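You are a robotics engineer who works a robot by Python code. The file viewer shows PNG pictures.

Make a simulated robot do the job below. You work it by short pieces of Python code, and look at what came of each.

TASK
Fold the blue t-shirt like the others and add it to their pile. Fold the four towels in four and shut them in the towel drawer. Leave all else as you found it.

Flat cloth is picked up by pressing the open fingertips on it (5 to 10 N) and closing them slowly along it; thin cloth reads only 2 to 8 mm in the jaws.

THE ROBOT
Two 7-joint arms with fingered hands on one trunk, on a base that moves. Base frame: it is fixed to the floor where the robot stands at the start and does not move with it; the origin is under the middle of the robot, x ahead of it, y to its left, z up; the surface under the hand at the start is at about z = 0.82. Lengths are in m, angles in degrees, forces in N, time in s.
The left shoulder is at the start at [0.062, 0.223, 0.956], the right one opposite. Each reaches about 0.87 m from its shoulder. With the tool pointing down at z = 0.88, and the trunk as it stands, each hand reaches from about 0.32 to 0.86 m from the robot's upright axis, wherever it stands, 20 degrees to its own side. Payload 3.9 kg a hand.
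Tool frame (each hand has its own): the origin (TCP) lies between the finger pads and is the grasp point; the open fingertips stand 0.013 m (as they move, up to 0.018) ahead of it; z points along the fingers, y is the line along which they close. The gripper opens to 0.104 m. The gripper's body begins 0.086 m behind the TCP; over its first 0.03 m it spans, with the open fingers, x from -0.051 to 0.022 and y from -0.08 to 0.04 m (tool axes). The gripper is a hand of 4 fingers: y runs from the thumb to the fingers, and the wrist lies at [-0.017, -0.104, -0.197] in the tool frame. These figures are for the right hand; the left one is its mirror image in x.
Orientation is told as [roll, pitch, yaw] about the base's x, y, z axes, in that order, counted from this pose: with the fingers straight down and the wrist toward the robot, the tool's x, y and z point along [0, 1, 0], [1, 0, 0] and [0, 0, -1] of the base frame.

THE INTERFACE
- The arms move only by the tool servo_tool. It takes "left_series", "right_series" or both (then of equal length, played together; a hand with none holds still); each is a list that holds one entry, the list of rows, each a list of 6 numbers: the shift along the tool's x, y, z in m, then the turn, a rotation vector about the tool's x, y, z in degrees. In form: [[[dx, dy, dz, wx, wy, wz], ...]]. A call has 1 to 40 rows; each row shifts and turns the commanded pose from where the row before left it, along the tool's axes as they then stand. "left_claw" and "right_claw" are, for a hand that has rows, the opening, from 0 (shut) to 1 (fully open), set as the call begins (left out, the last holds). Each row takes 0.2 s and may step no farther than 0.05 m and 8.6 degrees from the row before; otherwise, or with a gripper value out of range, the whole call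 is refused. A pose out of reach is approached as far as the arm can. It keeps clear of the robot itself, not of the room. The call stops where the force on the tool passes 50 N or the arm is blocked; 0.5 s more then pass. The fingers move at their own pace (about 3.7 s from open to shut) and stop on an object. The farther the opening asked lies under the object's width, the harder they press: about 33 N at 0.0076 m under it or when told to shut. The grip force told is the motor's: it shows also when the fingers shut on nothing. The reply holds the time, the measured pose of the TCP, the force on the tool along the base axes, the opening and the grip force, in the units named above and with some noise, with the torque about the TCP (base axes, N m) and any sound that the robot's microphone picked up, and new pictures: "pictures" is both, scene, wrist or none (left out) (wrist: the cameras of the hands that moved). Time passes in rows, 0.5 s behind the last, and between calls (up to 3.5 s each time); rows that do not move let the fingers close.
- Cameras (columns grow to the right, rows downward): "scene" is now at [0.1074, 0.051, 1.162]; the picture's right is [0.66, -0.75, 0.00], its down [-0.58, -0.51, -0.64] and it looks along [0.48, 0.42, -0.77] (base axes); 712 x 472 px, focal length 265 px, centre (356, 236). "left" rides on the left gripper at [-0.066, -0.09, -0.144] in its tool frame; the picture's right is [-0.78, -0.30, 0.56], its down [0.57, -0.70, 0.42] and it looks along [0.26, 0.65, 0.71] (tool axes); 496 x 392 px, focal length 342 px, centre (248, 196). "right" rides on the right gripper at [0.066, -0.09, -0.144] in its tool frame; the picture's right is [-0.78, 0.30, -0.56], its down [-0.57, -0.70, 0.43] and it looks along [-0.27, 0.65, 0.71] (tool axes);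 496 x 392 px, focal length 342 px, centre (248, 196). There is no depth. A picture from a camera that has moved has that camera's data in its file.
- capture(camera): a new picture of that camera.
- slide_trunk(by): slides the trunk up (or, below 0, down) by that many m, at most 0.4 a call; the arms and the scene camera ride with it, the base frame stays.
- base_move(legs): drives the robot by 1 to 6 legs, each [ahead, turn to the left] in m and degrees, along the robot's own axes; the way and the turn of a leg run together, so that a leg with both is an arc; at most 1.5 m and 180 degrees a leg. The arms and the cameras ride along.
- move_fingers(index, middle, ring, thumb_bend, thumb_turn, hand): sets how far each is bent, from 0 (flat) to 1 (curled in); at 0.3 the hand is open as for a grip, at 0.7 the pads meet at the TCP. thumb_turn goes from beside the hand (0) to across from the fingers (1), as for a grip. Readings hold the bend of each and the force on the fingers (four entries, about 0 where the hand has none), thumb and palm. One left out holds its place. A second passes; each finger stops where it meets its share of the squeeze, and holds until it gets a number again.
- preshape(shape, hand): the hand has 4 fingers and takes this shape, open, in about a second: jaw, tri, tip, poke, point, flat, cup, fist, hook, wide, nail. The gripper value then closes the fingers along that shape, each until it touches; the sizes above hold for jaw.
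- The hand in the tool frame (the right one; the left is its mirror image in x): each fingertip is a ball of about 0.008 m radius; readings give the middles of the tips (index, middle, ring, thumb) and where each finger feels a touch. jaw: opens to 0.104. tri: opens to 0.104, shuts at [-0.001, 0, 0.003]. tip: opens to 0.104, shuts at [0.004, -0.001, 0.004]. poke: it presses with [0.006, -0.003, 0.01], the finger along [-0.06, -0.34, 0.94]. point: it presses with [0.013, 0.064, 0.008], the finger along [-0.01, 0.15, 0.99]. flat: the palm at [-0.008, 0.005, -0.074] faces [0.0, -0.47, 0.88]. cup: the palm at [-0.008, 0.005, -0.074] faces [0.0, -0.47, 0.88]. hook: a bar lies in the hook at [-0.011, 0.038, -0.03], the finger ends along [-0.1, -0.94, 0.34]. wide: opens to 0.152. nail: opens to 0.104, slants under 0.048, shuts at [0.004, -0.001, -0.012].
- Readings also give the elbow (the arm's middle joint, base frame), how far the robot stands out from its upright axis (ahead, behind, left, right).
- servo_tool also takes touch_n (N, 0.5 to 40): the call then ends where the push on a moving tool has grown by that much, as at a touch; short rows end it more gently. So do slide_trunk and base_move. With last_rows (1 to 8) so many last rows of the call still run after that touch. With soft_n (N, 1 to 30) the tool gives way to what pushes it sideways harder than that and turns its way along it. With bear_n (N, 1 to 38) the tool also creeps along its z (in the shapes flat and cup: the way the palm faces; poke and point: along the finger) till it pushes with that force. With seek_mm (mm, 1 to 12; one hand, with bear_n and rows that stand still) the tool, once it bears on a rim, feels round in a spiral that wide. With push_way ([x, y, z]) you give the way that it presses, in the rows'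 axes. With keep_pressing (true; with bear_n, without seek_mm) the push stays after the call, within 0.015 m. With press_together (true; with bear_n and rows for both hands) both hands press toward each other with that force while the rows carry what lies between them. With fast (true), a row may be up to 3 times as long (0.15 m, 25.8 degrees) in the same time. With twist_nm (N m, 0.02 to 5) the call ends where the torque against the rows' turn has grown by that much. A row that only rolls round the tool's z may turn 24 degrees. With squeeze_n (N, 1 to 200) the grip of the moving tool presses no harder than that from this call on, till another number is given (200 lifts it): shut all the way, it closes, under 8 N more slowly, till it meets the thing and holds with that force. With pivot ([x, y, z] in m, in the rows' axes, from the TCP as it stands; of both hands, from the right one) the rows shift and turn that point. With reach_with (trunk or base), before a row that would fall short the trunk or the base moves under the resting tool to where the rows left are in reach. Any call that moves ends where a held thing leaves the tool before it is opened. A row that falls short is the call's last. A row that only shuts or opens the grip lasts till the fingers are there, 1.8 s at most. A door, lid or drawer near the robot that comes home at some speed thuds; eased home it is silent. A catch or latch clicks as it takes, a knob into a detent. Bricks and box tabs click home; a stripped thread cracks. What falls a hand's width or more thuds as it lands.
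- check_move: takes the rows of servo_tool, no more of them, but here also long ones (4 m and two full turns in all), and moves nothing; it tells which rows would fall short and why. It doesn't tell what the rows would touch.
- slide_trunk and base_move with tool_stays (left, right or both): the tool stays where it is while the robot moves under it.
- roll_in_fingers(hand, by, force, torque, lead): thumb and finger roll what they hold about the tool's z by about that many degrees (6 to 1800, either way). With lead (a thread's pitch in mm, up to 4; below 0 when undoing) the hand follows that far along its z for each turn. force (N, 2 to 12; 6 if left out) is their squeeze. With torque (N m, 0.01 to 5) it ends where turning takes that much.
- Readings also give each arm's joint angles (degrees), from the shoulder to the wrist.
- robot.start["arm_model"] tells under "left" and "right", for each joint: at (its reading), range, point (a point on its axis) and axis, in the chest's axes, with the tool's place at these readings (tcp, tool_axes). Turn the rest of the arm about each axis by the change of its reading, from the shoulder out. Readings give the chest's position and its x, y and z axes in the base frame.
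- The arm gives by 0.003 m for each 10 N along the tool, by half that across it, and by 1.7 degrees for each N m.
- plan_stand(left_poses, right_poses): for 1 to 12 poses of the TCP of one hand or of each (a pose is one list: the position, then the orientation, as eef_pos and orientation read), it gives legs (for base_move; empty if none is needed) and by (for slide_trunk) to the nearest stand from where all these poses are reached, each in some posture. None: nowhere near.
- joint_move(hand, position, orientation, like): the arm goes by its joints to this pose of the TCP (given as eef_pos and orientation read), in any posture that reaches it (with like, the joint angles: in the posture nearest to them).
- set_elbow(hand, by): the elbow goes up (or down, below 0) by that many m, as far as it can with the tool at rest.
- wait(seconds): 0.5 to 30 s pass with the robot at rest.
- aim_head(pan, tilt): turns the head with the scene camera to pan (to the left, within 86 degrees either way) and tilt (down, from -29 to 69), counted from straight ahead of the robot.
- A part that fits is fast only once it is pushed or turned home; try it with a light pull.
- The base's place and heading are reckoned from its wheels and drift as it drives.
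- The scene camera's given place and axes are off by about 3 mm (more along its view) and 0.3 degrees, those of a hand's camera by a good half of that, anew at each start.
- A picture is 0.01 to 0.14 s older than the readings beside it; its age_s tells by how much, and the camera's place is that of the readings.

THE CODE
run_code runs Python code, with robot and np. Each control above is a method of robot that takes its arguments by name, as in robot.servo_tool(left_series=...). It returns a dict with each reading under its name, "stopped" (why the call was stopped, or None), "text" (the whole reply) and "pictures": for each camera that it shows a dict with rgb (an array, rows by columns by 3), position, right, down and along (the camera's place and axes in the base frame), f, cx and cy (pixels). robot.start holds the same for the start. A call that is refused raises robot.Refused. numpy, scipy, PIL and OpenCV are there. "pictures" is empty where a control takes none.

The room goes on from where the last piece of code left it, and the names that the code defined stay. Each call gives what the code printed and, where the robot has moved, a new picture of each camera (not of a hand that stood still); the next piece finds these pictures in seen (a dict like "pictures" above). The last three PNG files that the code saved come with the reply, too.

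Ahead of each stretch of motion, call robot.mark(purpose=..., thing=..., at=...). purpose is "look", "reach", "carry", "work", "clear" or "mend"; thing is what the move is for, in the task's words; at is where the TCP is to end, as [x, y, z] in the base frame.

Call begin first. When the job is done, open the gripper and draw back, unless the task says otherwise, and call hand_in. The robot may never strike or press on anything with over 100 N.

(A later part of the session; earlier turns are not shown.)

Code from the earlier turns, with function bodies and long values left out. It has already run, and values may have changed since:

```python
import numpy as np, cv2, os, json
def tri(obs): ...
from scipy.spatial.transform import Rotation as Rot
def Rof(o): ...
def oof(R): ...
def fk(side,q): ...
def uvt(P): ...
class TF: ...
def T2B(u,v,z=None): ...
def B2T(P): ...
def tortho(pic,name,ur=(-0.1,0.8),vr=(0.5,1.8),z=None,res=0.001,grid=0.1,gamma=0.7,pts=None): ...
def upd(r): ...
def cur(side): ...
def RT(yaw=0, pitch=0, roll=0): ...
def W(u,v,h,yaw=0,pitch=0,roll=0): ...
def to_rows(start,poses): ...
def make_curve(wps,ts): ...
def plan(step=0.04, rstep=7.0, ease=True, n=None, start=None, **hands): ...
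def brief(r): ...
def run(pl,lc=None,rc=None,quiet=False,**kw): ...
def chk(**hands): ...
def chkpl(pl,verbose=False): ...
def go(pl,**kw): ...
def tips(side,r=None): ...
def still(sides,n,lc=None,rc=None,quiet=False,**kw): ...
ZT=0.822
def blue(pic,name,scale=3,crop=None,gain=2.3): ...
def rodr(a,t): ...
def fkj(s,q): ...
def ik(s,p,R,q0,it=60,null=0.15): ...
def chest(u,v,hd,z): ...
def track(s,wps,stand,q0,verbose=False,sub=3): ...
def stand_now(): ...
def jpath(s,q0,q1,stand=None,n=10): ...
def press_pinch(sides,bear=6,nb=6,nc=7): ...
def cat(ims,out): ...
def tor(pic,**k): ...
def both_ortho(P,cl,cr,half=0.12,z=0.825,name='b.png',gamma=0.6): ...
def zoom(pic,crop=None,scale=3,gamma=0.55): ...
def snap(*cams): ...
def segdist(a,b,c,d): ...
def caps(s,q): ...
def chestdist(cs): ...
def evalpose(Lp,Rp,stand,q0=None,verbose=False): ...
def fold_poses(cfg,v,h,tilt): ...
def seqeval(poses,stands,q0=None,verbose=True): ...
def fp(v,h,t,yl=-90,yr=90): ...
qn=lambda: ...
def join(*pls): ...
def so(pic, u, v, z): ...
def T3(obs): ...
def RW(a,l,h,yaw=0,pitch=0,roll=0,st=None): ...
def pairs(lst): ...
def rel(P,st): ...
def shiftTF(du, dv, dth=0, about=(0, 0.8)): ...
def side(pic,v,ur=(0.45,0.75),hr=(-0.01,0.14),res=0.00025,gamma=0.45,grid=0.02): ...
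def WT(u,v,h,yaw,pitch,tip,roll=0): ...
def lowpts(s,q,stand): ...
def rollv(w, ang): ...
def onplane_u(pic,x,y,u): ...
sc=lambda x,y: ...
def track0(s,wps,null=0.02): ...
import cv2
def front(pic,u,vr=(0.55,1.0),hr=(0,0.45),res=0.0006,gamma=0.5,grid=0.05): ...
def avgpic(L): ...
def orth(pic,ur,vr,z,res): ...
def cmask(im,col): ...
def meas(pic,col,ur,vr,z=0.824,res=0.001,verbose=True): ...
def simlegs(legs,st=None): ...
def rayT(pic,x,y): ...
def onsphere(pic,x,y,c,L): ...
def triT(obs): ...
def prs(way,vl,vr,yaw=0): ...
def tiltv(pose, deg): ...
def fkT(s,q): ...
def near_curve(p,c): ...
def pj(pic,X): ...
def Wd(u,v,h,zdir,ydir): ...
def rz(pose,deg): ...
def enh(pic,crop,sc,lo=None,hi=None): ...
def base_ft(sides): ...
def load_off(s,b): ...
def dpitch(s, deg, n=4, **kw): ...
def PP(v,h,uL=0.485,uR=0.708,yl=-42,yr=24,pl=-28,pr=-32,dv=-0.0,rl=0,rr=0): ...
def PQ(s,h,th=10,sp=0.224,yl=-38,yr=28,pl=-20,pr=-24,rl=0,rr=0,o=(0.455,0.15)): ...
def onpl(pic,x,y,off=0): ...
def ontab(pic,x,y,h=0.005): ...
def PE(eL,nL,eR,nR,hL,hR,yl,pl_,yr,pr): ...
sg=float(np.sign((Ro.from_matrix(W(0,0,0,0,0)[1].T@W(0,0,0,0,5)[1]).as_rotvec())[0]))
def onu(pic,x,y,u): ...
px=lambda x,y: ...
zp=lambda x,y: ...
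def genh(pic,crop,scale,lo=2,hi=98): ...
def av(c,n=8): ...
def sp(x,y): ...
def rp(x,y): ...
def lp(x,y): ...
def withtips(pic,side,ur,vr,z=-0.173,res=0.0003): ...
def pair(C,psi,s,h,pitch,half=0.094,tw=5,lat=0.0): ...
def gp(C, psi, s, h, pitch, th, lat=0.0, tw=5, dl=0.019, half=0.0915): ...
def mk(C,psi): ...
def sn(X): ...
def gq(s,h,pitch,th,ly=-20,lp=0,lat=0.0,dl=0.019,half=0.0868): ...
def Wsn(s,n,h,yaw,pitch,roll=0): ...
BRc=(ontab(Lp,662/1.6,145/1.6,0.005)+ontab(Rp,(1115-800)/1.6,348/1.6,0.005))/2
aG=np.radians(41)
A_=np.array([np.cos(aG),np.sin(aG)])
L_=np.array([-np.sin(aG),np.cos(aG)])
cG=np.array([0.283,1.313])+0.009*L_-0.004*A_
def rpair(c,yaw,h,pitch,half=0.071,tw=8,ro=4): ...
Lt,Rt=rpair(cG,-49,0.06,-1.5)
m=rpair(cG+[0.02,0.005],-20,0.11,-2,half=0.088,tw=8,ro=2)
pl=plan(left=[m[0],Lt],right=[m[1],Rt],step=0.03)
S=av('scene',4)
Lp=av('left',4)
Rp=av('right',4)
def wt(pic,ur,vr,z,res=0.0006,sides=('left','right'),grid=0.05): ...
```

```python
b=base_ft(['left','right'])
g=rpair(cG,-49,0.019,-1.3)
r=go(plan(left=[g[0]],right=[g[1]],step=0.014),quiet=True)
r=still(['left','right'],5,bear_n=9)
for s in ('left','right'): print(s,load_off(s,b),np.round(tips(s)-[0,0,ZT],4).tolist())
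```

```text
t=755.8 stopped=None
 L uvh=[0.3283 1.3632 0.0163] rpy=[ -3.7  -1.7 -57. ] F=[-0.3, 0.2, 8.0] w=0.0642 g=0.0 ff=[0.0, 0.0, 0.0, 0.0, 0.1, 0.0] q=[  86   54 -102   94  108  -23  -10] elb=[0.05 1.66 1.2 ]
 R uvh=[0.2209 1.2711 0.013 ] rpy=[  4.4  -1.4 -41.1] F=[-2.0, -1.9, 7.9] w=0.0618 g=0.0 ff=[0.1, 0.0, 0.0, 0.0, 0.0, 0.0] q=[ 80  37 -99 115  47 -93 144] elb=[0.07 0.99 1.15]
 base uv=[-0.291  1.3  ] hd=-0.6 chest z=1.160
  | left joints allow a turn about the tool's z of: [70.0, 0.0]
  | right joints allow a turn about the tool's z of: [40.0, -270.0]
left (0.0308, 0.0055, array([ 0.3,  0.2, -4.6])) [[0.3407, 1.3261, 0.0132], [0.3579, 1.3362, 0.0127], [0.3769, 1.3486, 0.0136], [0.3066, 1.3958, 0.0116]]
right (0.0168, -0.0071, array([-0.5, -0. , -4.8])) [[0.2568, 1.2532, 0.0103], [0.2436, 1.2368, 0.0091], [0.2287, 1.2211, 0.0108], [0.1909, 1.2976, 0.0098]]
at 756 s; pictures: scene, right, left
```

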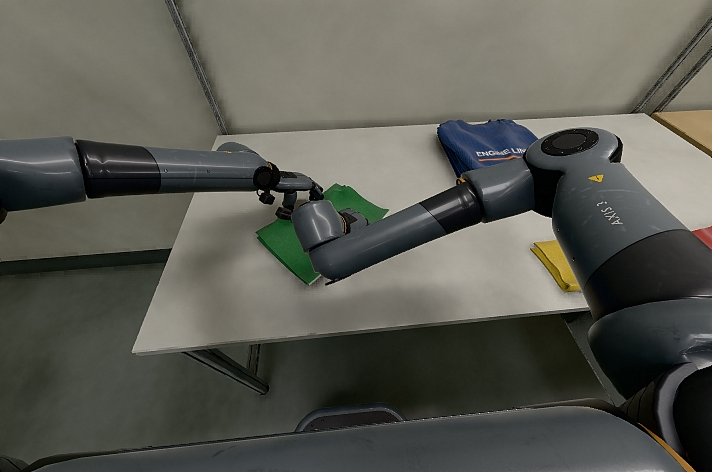

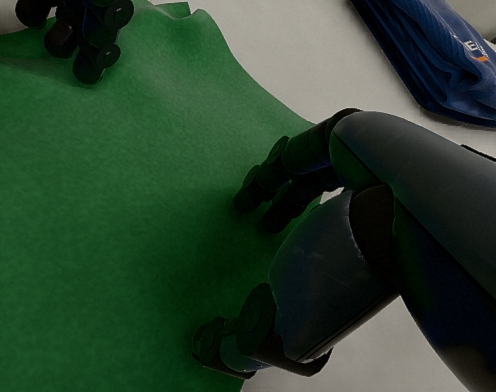

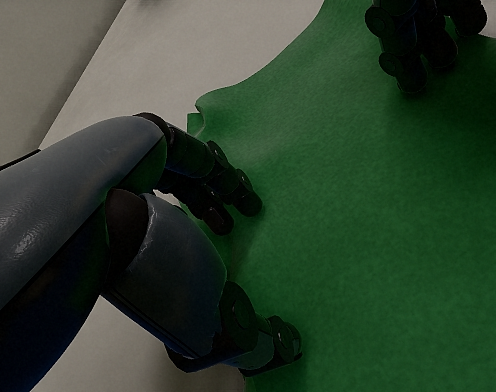

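```python
rowsL=[[0,0,0,float(-sg*0.7),0,0]]+[[0]*6]*3
rowsR=[[0,0,0,float(-sg*0.4),0,0]]+[[0]*6]*3
r=upd(robot.servo_tool(left_series=[rowsL],right_series=[rowsR],bear_n=9))
lo={s:load_off(s,b) for s in ('left','right')};print(lo)
if all(abs(lo[s][0])<0.02 for s in lo):
    robot.mark(purpose='work',thing='green towel',at=list(map(float,cur('right')[0])))
    r=still(['left','right'],12,lc=0,rc=0,bear_n=9)
    for s in ('left','right'):
        t=tips(s);print(s,'thumb-index',np.linalg.norm(t[0]-t[3]).round(4),'thumb-middle',np.linalg.norm(t[1]-t[3]).round(4))
    Lp=av('left',3); Rp=av('right',3)
    cat([zoom(Lp,None,1.6,0.5),zoom(Rp,None,1.6,0.5)],'b.png')
```

```text
{'left': (0.0173, -0.0036, array([-0.2,  1.4, -7.8])), 'right': (0.0074, -0.0007, array([-0.2,  0.4, -8.6]))}
t=762.4 stopped=None
 L uvh=[0.3282 1.3614 0.016 ] rpy=[ -3.7  -2.4 -57. ] F=[-0.5, -2.8, 9.1] w=0.0120 g=33.0 ff=[0.0, 0.1, 0.0, 0.1, 0.0, 0.1] q=[  86   54 -102   94  107  -22  -10] elb=[0.05 1.66 1.2 ]
 R uvh=[0.222  1.272  0.0134] rpy=[  4.8  -1.7 -41.1] F=[1.1, 0.4, 8.9] w=0.0000 g=32.6 ff=[0.0, 0.0, 0.1, 0.0, 0.1, 0.0] q=[ 80  37 -99 115  46 -93 144] elb=[0.07 0.99 1.15]
 base uv=[-0.291  1.3  ] hd=-0.6 chest z=1.160
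  | left joints allow a turn about the tool's z of: [70.0, 0.0]
  | right joints allow a turn about the tool's z of: [40.0, -270.0]
left thumb-index 0.0192 thumb-middle 0.0221
right thumb-index 0.0199 thumb-middle 0.0223
at 762 s; pictures: scene, right, left, b.png
```

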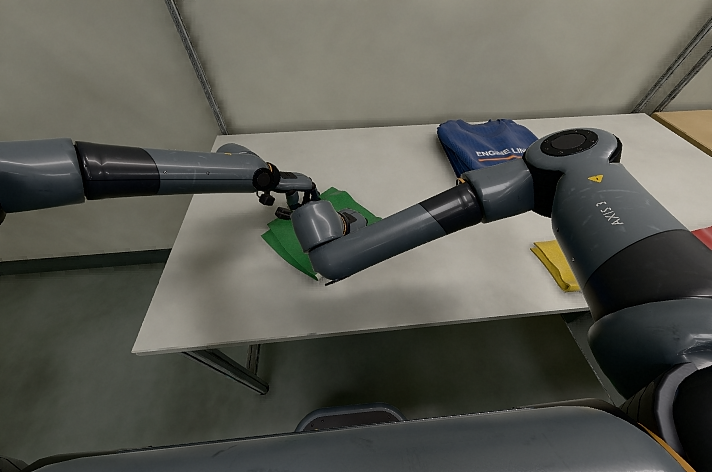

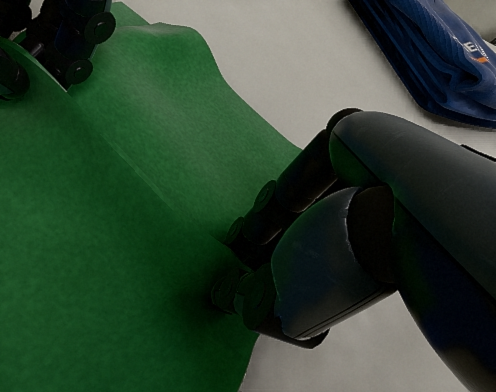

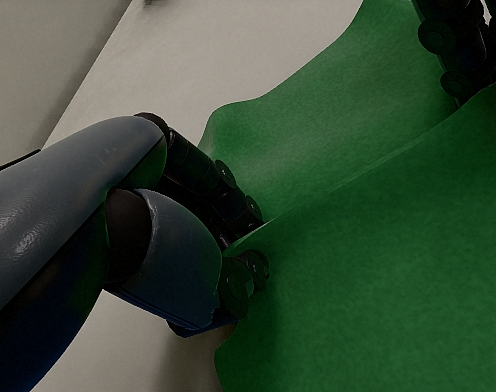

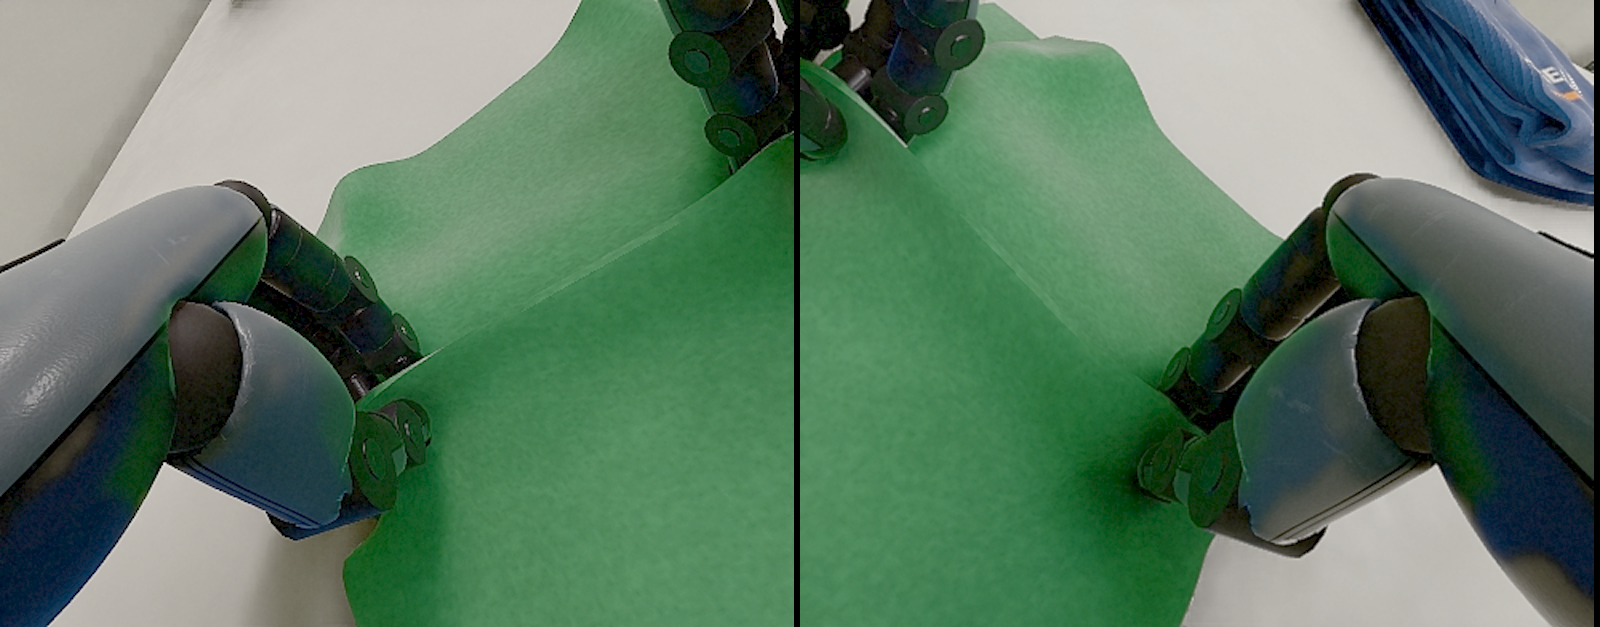

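```python
w1=rpair(cG,-49,0.06,-1.5,half=0.0695);w2=rpair(cG,-47,0.175,-1,half=0.0695)
pl=plan(left=[w1[0],w2[0]],right=[w1[1],w2[1]],step=0.02)
r=go(pl)
for s in ('left','right'):
    t=tips(s);print(s,'thumb-index',np.linalg.norm(t[0]-t[3]).round(4),'thumb-middle',np.linalg.norm(t[1]-t[3]).round(4))
S=av('scene',4);Lp=av('left',3); Rp=av('right',3)
cat([zoom(S,(200,100,450,330),4,0.7)],'a.png')
cat([zoom(Lp,None,1.6,0.5),zoom(Rp,None,1.6,0.5)],'b.png')
```

```text
t=765.1 stopped=None
 L uvh=[0.3258 1.3657 0.1679] rpy=[ -4.1  -0.8 -55.1] F=[-1.1, -1.1, 0.2] w=0.0111 g=33.3 ff=[0.0, 0.0, 0.0, 0.1, 0.0, 0.0] q=[100  64 -97 101 114 -38  -5] elb=[0.02 1.68 1.27]
 R uvh=[0.2238 1.2698 0.1688] rpy=[  3.6  -1.  -39. ] F=[-0.5, -0.4, -0.7] w=0.0000 g=33.1 ff=[0.0, 0.0, 0.0, 0.1, 0.0, 0.0] q=[  92   46  -84  123   64 -102  134] elb=[0.06 0.97 1.22]
 base uv=[-0.291  1.3  ] hd=-0.6 chest z=1.159
  | left joints allow a turn about the tool's z of: [90.0, -20.0]
  | right joints allow a turn about the tool's z of: [40.0, -270.0]
left thumb-index 0.0192 thumb-middle 0.0225
right thumb-index 0.0199 thumb-middle 0.0224
at 765 s; pictures: scene, right, left, a.png, b.png
```

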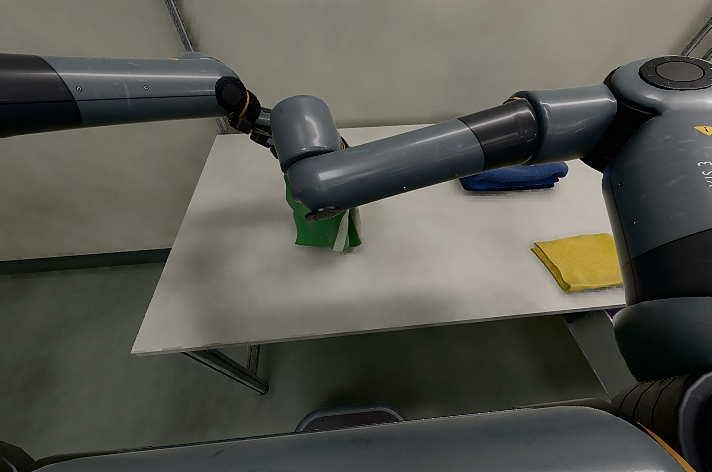

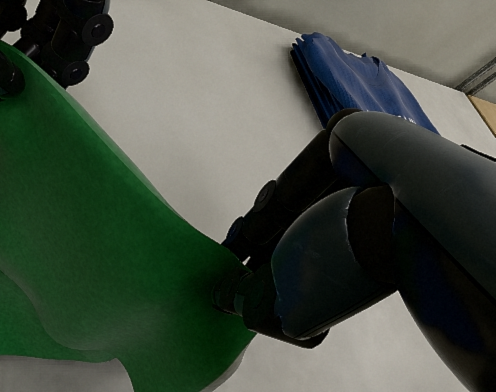

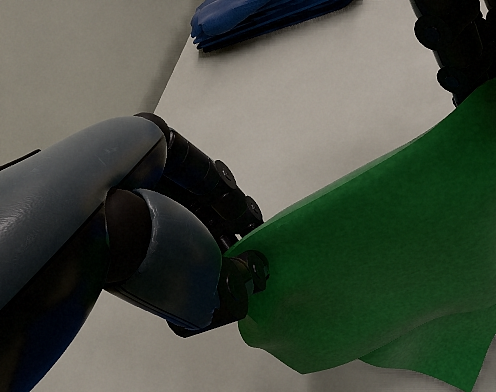

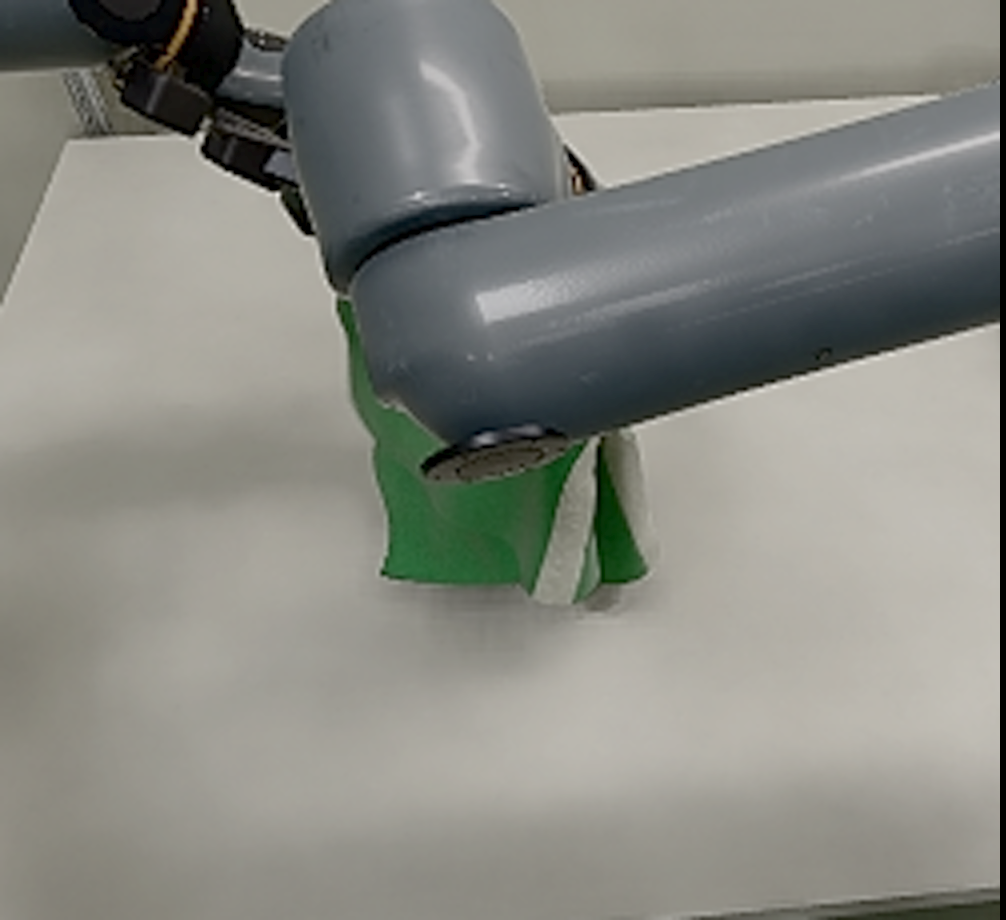

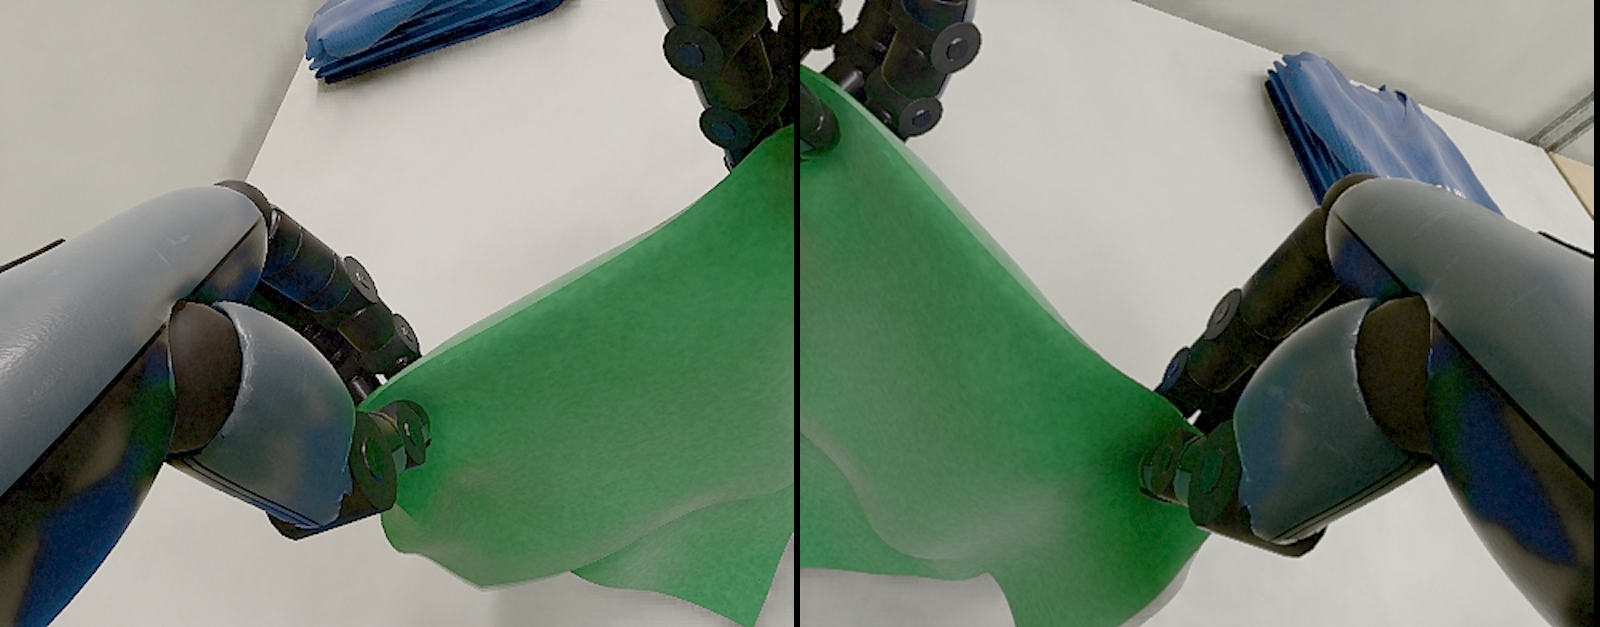

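```python
X,e=triT([(Lp,470.6,390.6),(S,295.75,243)]);print('inner corner',X,e,'along a',(X[:2]-cG)@A_,'along l',(X[:2]-cG)@L_)
print('outer corner ray',[ (h,np.round([(ontab(Lp,303,367.5,h)[:2]-cG)@A_,(ontab(Lp,303,367.5,h)[:2]-cG)@L_],3).tolist()) for h in (0.09,0.07,0.05,0.03)])
cat([zoom(S,(270,160,380,270),9,0.6)],'a.png')
cat([zoom(Lp,(200,220,496,392),2.8,0.45),zoom(Rp,(0,220,296,392),2.8,0.45)],'b.png')
```

```text
inner corner [0.2345 1.3969 0.0172] [0.0037, 0.0037] along a 0.022439937891499225 along l 0.08613899668673025
outer corner ray [(0.09, [0.095, 0.034]), (0.07, [0.101, 0.029]), (0.05, [0.108, 0.023]), (0.03, [0.114, 0.017])]
at 765 s; pictures: a.png, b.png
```

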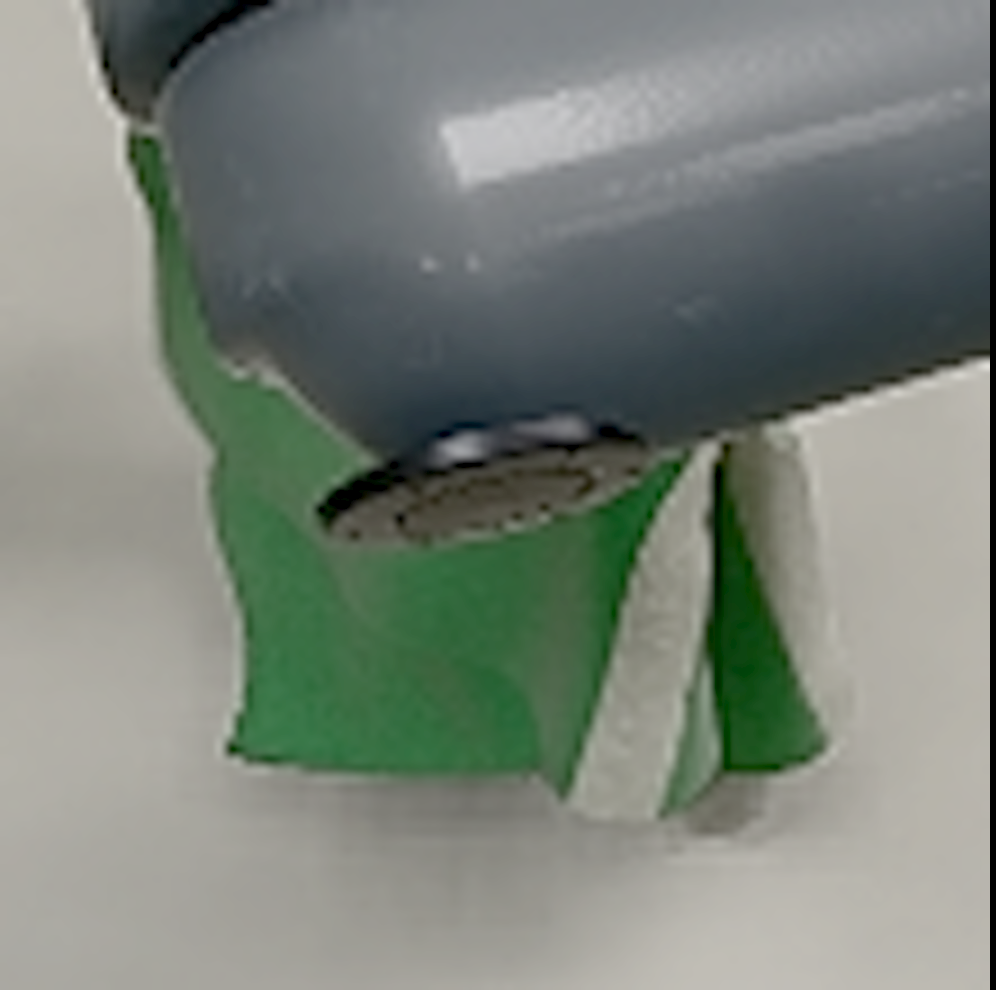

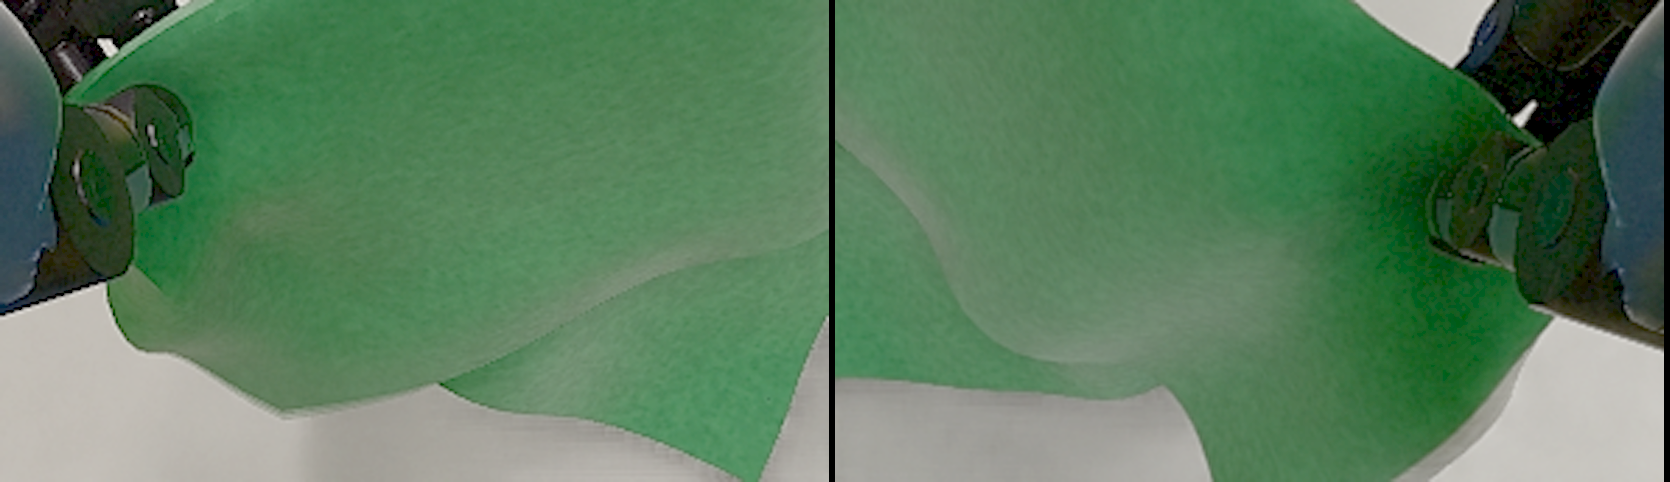

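```python
robot.mark(purpose='mend',thing='green towel',at=list(map(float,rpair(cG-0.05*A_,-47,0.02,-1)[0][0])))
w1=rpair(cG-0.025*A_,-47,0.125,-1,half=0.0695);w2=rpair(cG-0.04*A_,-47,0.095,-1,half=0.0695)
pl=plan(left=[w1[0],w2[0]],right=[w1[1],w2[1]],step=0.012)
r=go(pl)
S=av('scene',4);Lp=av('left',3); Rp=av('right',3)
cat([zoom(S,(230,130,450,330),5,0.7)],'a.png')
cat([zoom(Lp,None,1.6,0.5),zoom(Rp,None,1.6,0.5)],'b.png')
```

```text
t=767.8 stopped=None
 L uvh=[0.2938 1.3388 0.0955] rpy=[ -4.2  -0.8 -55. ] F=[-0.3, -0.4, 0.2] w=0.0111 g=33.1 ff=[0.0, 0.1, 0.0, 0.0, 0.0, 0.1] q=[  99   60 -107  108  100  -25    9] elb=[0.03 1.67 1.26]
 R uvh=[0.1934 1.2433 0.0955] rpy=[  3.9  -0.8 -39.1] F=[-1.1, -0.3, -0.3] w=0.0000 g=33.5 ff=[0.0, 0.0, 0.1, 0.0, 0.1, 0.0] q=[ 85  49 -92 130  54 -98 141] elb=[0.05 0.95 1.19]
 base uv=[-0.291  1.3  ] hd=-0.6 chest z=1.159
  | left joints allow a turn about the tool's z of: [0.0, 0.0]
  | right joints allow a turn about the tool's z of: [40.0, -100.0]
at 768 s; pictures: scene, right, left, a.png, b.png
```

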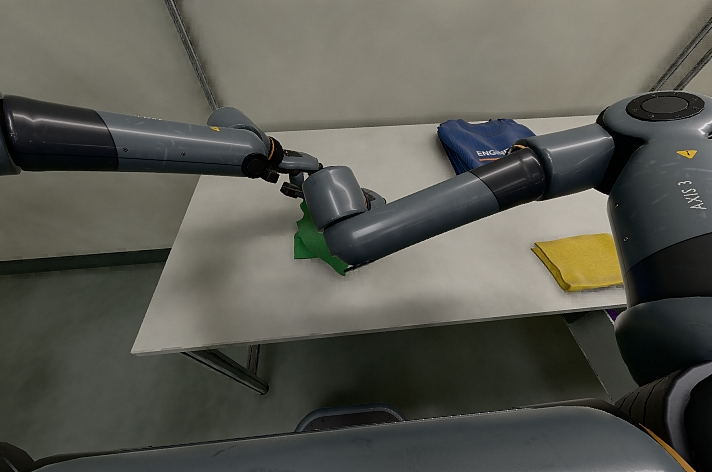

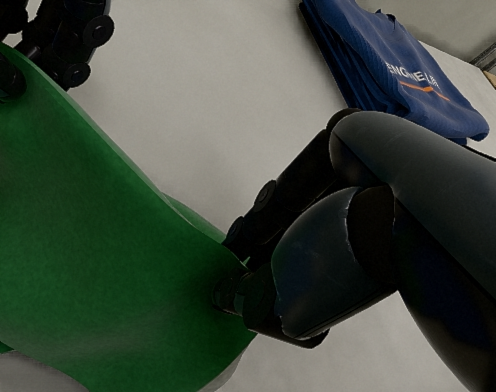

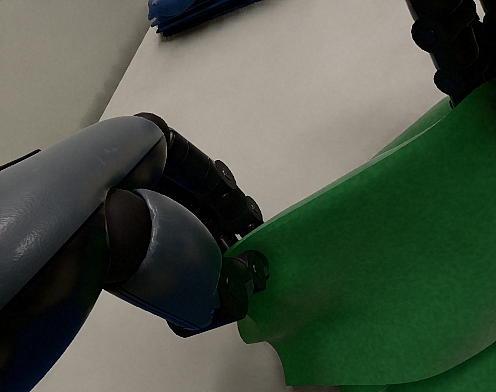

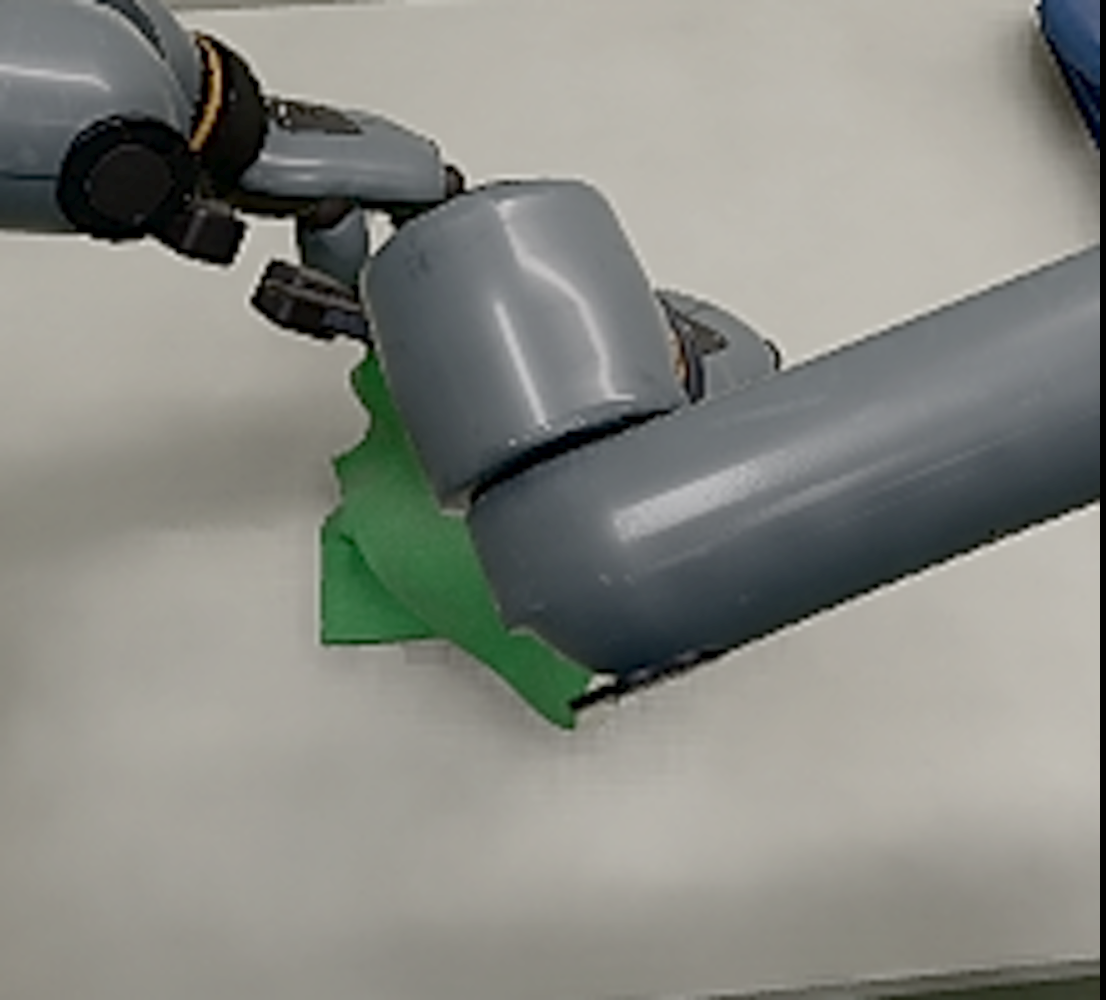

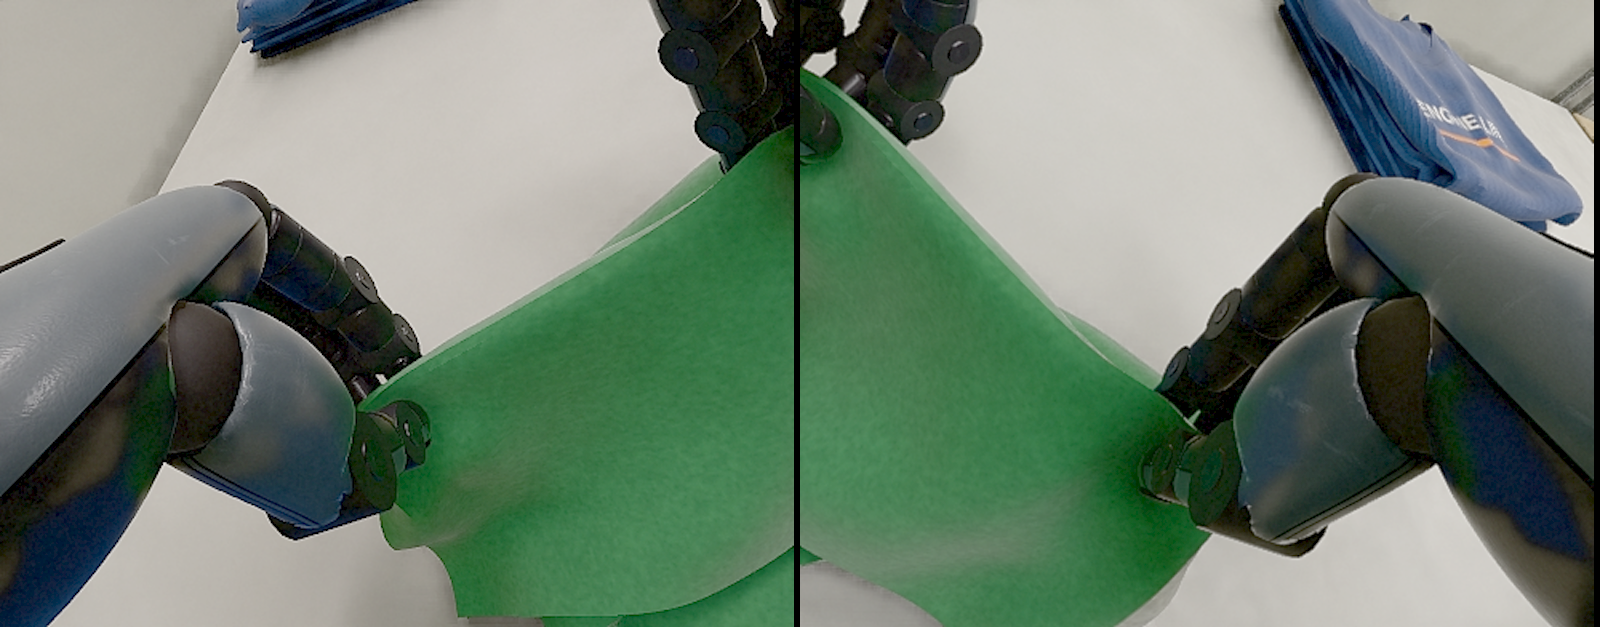

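```python
c1=cG-0.04*A_
def al(X,c=None):
    c=c1 if c is None else c
    X=np.array(X);return np.round([(X[:2]-c)@A_,(X[:2]-c)@L_,X[2]],3)
off=np.array([0.009,0.013,0])
print('inner near corner',al(ontab(S,294.4,258.6,0.005)-off))
print('tube near end',al(ontab(S,230+570/5,130+727/5,0.015)-off))
X,e=triT([(S,230+335/5,130+462/5),(Lp,458/1.6,615/1.6)]);print('outer near corner',al(X),e)
print('far side L cam',[al(ontab(Lp,x/1.6,y/1.6,0.02)).tolist() for x,y in [(600,250),(650,205),(718,155)]])
print('far side R cam',[al(ontab(Rp,(x-800)/1.6,y/1.6,0.02)).tolist() for x,y in [(1055,310),(1110,335),(1165,380)]])
print('crest shadow line',[al(ontab(Lp,x/1.6,y/1.6,0.0)).tolist() for x,y in [(430,352),(500,305),(580,260)]])
```

```text
inner near corner [0.022 0.113 0.005]
tube near end [-0.101  0.067  0.015]
outer near corner [0.106 0.045 0.026] [0.0044, 0.0044]
far side L cam [[-0.034, -0.06, 0.02], [-0.065, -0.064, 0.02], [-0.102, -0.063, 0.02]]
far side R cam [[-0.004, -0.053, 0.02], [-0.032, -0.063, 0.02], [-0.067, -0.064, 0.02]]
crest shadow line [[0.066, -0.089, -0.0], [0.019, -0.085, 0.0], [-0.028, -0.077, 0.0]]
at 768 s; pictures: none, as the robot has not moved
```

```python
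Rz0=W(0,0,0,0,0,0)[1]
def tpair(c,h,yaw,tau,pitch=0,half=0.0695,tw=8,ro=4,dl=0.0):
    # pair frame turned by yaw, pitch, and rolled with the left end down by tau; dl pushes the left hand deeper
    Rp_=W(0,0,0,yaw,pitch,-tau)[1]@Rz0.T      # base rotation taking the yaw-0 pair to this one
    P=T2B(c[0],c[1],ZT+h)
    out=[]
    for sgn in (1,-1):
        w=W(0,0,0,-sgn*tw,-1,-sgn*ro)
        offs=Rz0[:,0]*sgn*half+(Rz0[:,2]*dl if sgn>0 else 0)
        out.append((P+Rp_@offs,Rp_@w[1]))
    return tuple(out)
st=stand_now()
t0=tpair(c1,0.0955,-47,0)
print([np.linalg.norm(t0[i][0]-cur(s)[0]).round(4) for i,s in enumerate(('left','right'))],[np.degrees(Rot.from_matrix(t0[i][1].T@cur(s)[1]).magnitude()).round(1) for i,s in enumerate(('left','right'))])
for c,yaw,pit in [((0.28,1.20),0,0),((0.28,1.20),15,0),((0.25,1.15),0,-15),((0.28,1.22),-15,0),((0.28,1.20),15,-20)]:
    print(c,yaw,pit)
    ps=[tpair(((c[0]+c1[0])/2,(c[1]+c1[1])/2),0.2,(yaw-47)/2,15,pit/2),tpair(c,0.24,yaw,40,pit),tpair(c,0.24,yaw,60,pit)]
    seqeval(ps,[st]*3,q0=qn())
```

```text
[np.float64(0.001), np.float64(0.0004)] [np.float64(0.3), np.float64(0.2)]
(0.28, 1.2) 0 0
(np.float64(-0.29197990399048485), np.float64(1.297651236304311), np.float64(-0.5527571029142377), np.float64(1.1588)) err 0.000 mg 16 chest 0.091 arms 0.014 {'left': [83, 66, -80, 115, 80, -39, 49], 'right': [102, 64, -89, 128, 70, -90, 96]}
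(np.float64(-0.29197990399048485), np.float64(1.297651236304311), np.float64(-0.5527571029142377), np.float64(1.1588)) err 0.000 mg 22 chest 0.085 arms 0.014 {'left': [60, 61, -66, 122, 38, -37, 102], 'right': [111, 62, -94, 118, 69, -91, 58]}
(np.float64(-0.29197990399048485), np.float64(1.297651236304311), np.float64(-0.5527571029142377), np.float64(1.1588)) err 0.000 mg 16 chest 0.067 arms 0.014 {'left': [35, 47, -50, 117, 28, -26, 98], 'right': [122, 47, -106, 112, 71, -99, 54]}
(0.28, 1.2) 15 0
(np.float64(-0.29197990399048485), np.float64(1.297651236304311), np.float64(-0.5527571029142377), np.float64(1.1588)) err 0.000 mg 16 chest 0.095 arms 0.014 {'left': [83, 68, -81, 120, 69, -40, 65], 'right': [98, 67, -87, 128, 67, -86, 88]}
(np.float64(-0.29197990399048485), np.float64(1.297651236304311), np.float64(-0.5527571029142377), np.float64(1.1588)) err 0.000 mg 17 chest 0.089 arms 0.014 {'left': [45, 47, -54, 127, 20, -63, 109], 'right': [105, 67, -90, 121, 63, -82, 44]}
(np.float64(-0.29197990399048485), np.float64(1.297651236304311), np.float64(-0.5527571029142377), np.float64(1.1588)) err 0.000 mg 20 chest 0.054 arms 0.014 {'left': [20, 27, -41, 121, 4, -45, 99], 'right': [112, 55, -97, 120, 57, -95, 44]}
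(0.25, 1.15) 0 -15
(np.float64(-0.29197990399048485), np.float64(1.297651236304311), np.float64(-0.5527571029142377), np.float64(1.1588)) err 0.000 mg 7 chest 0.096 arms 0.014 {'left': [81, 66, -82, 121, 60, -33, 64], 'right': [101, 70, -91, 137, 61, -93, 101]}
(np.float64(-0.29197990399048485), np.float64(1.297651236304311), np.float64(-0.5527571029142377), np.float64(1.1588)) err 0.000 mg 5 chest 0.085 arms 0.014 {'left': [45, 44, -58, 122, 10, -46, 98], 'right': [107, 78, -97, 139, 49, -93, 69]}
(np.float64(-0.29197990399048485), np.float64(1.297651236304311), np.float64(-0.5527571029142377), np.float64(1.1588)) err 0.000 mg 10 chest 0.064 arms 0.014 {'left': [28, 32, -49, 112, 4, -23, 95], 'right': [122, 60, -111, 133, 56, -105, 70]}
(0.28, 1.22) -15 0
(np.float64(-0.29197990399048485), np.float64(1.297651236304311), np.float64(-0.5527571029142377), np.float64(1.1588)) err 0.000 mg 18 chest 0.085 arms 0.014 {'left': [81, 64, -75, 110, 93, -41, 31], 'right': [108, 60, -94, 126, 76, -92, 106]}
(np.float64(-0.29197990399048485), np.float64(1.297651236304311), np.float64(-0.5527571029142377), np.float64(1.1588)) err 0.000 mg 18 chest 0.073 arms 0.014 {'left': [72, 65, -73, 114, 79, -23, 63], 'right': [120, 52, -101, 112, 81, -97, 71]}
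(np.float64(-0.29197990399048485), np.float64(1.297651236304311), np.float64(-0.5527571029142377), np.float64(1.1588)) err 0.000 mg 13 chest 0.050 arms 0.014 {'left': [56, 59, -61, 110, 99, -14, 44], 'right': [128, 34, -112, 99, 88, -102, 62]}
(0.28, 1.2) 15 -20
(np.float64(-0.29197990399048485), np.float64(1.297651236304311), np.float64(-0.5527571029142377), np.float64(1.1588)) err 0.000 mg 10 chest 0.095 arms 0.014 {'left': [77, 70, -82, 124, 47, -35, 76], 'right': [99, 67, -92, 134, 55, -89, 96]}
(np.float64(-0.29197990399048485), np.float64(1.297651236304311), np.float64(-0.5527571029142377), np.float64(1.1588)) err 0.000 mg 8 chest 0.078 arms 0.014 {'left': [35, 40, -52, 123, -7, -57, 100], 'right': [97, 75, -91, 136, 35, -82, 62]}
(np.float64(-0.29197990399048485), np.float64(1.297651236304311), np.float64(-0.5527571029142377), np.float64(1.1588)) err 0.000 mg 12 chest 0.049 arms 0.014 {'left': [17, 25, -41, 113, -16, -28, 96], 'right': [104, 60, -97, 131, 33, -103, 59]}
at 768 s; pictures: none, as the robot has not moved
```

```python
cT=(0.28,1.20)
ps=[tpair((0.25,1.285),0.17,-42,6),tpair((0.265,1.245),0.22,-22,24),tpair(cT,0.24,-5,45),tpair(cT,0.24,0,60)]
pl=plan(left=[p[0] for p in ps],right=[p[1] for p in ps],step=0.02,rstep=5)
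print(len(pl['left']),np.round([np.linalg.norm(a[0]-c[0]) for a,c in zip(pl['left'],pl['right'])],4))
if chkpl(pl,True):
    robot.mark(purpose='mend',thing='green towel',at=list(map(float,ps[-1][0][0])))
    r=go(pl)
    S=av('scene',4);Lp=av('left',3); Rp=av('right',3)
    cat([zoom(S,(250,50,550,300),4,0.6)],'a.png')
    cat([zoom(Lp,None,1.6,0.5),zoom(Rp,None,1.6,0.5)],'b.png')
```

```text
21 [0.1388 0.139  0.1391 0.139  0.1389 0.139  0.1385 0.1379 0.1377 0.1381
 0.139  0.1397 0.14   0.14   0.1398 0.1395 0.1389 0.1384 0.1385 0.1388
 0.139 ]
every row is in reach
t=772.5 stopped=None
 L uvh=[0.2804 1.2351 0.1788] rpy=[-63.8  -7.5  -3.1] F=[-0.5, -0.4, 0.3] w=0.0102 g=33.2 ff=[0.1, 0.0, 0.0, 0.0, 0.1, 0.1] q=[ 44  54 -62 114  12 -18 122] elb=[-0.02  1.71  1.05]
 R uvh=[0.2793 1.1657 0.2994] rpy=[-55.7   6.3   4.8] F=[-0.8, 0.0, -1.3] w=0.0000 g=32.7 ff=[0.0, 0.0, 0.0, 0.1, 0.0, 0.0] q=[ 115   48  -99  112   66 -104   53] elb=[0.03 0.99 1.32]
 base uv=[-0.291  1.3  ] hd=-0.6 chest z=1.159
  | left joints allow a turn about the tool's z of: [360.0, -50.0]
  | right joints allow a turn about the tool's z of: [40.0, -120.0]
at 773 s; pictures: scene, right, left, a.png, b.png
```

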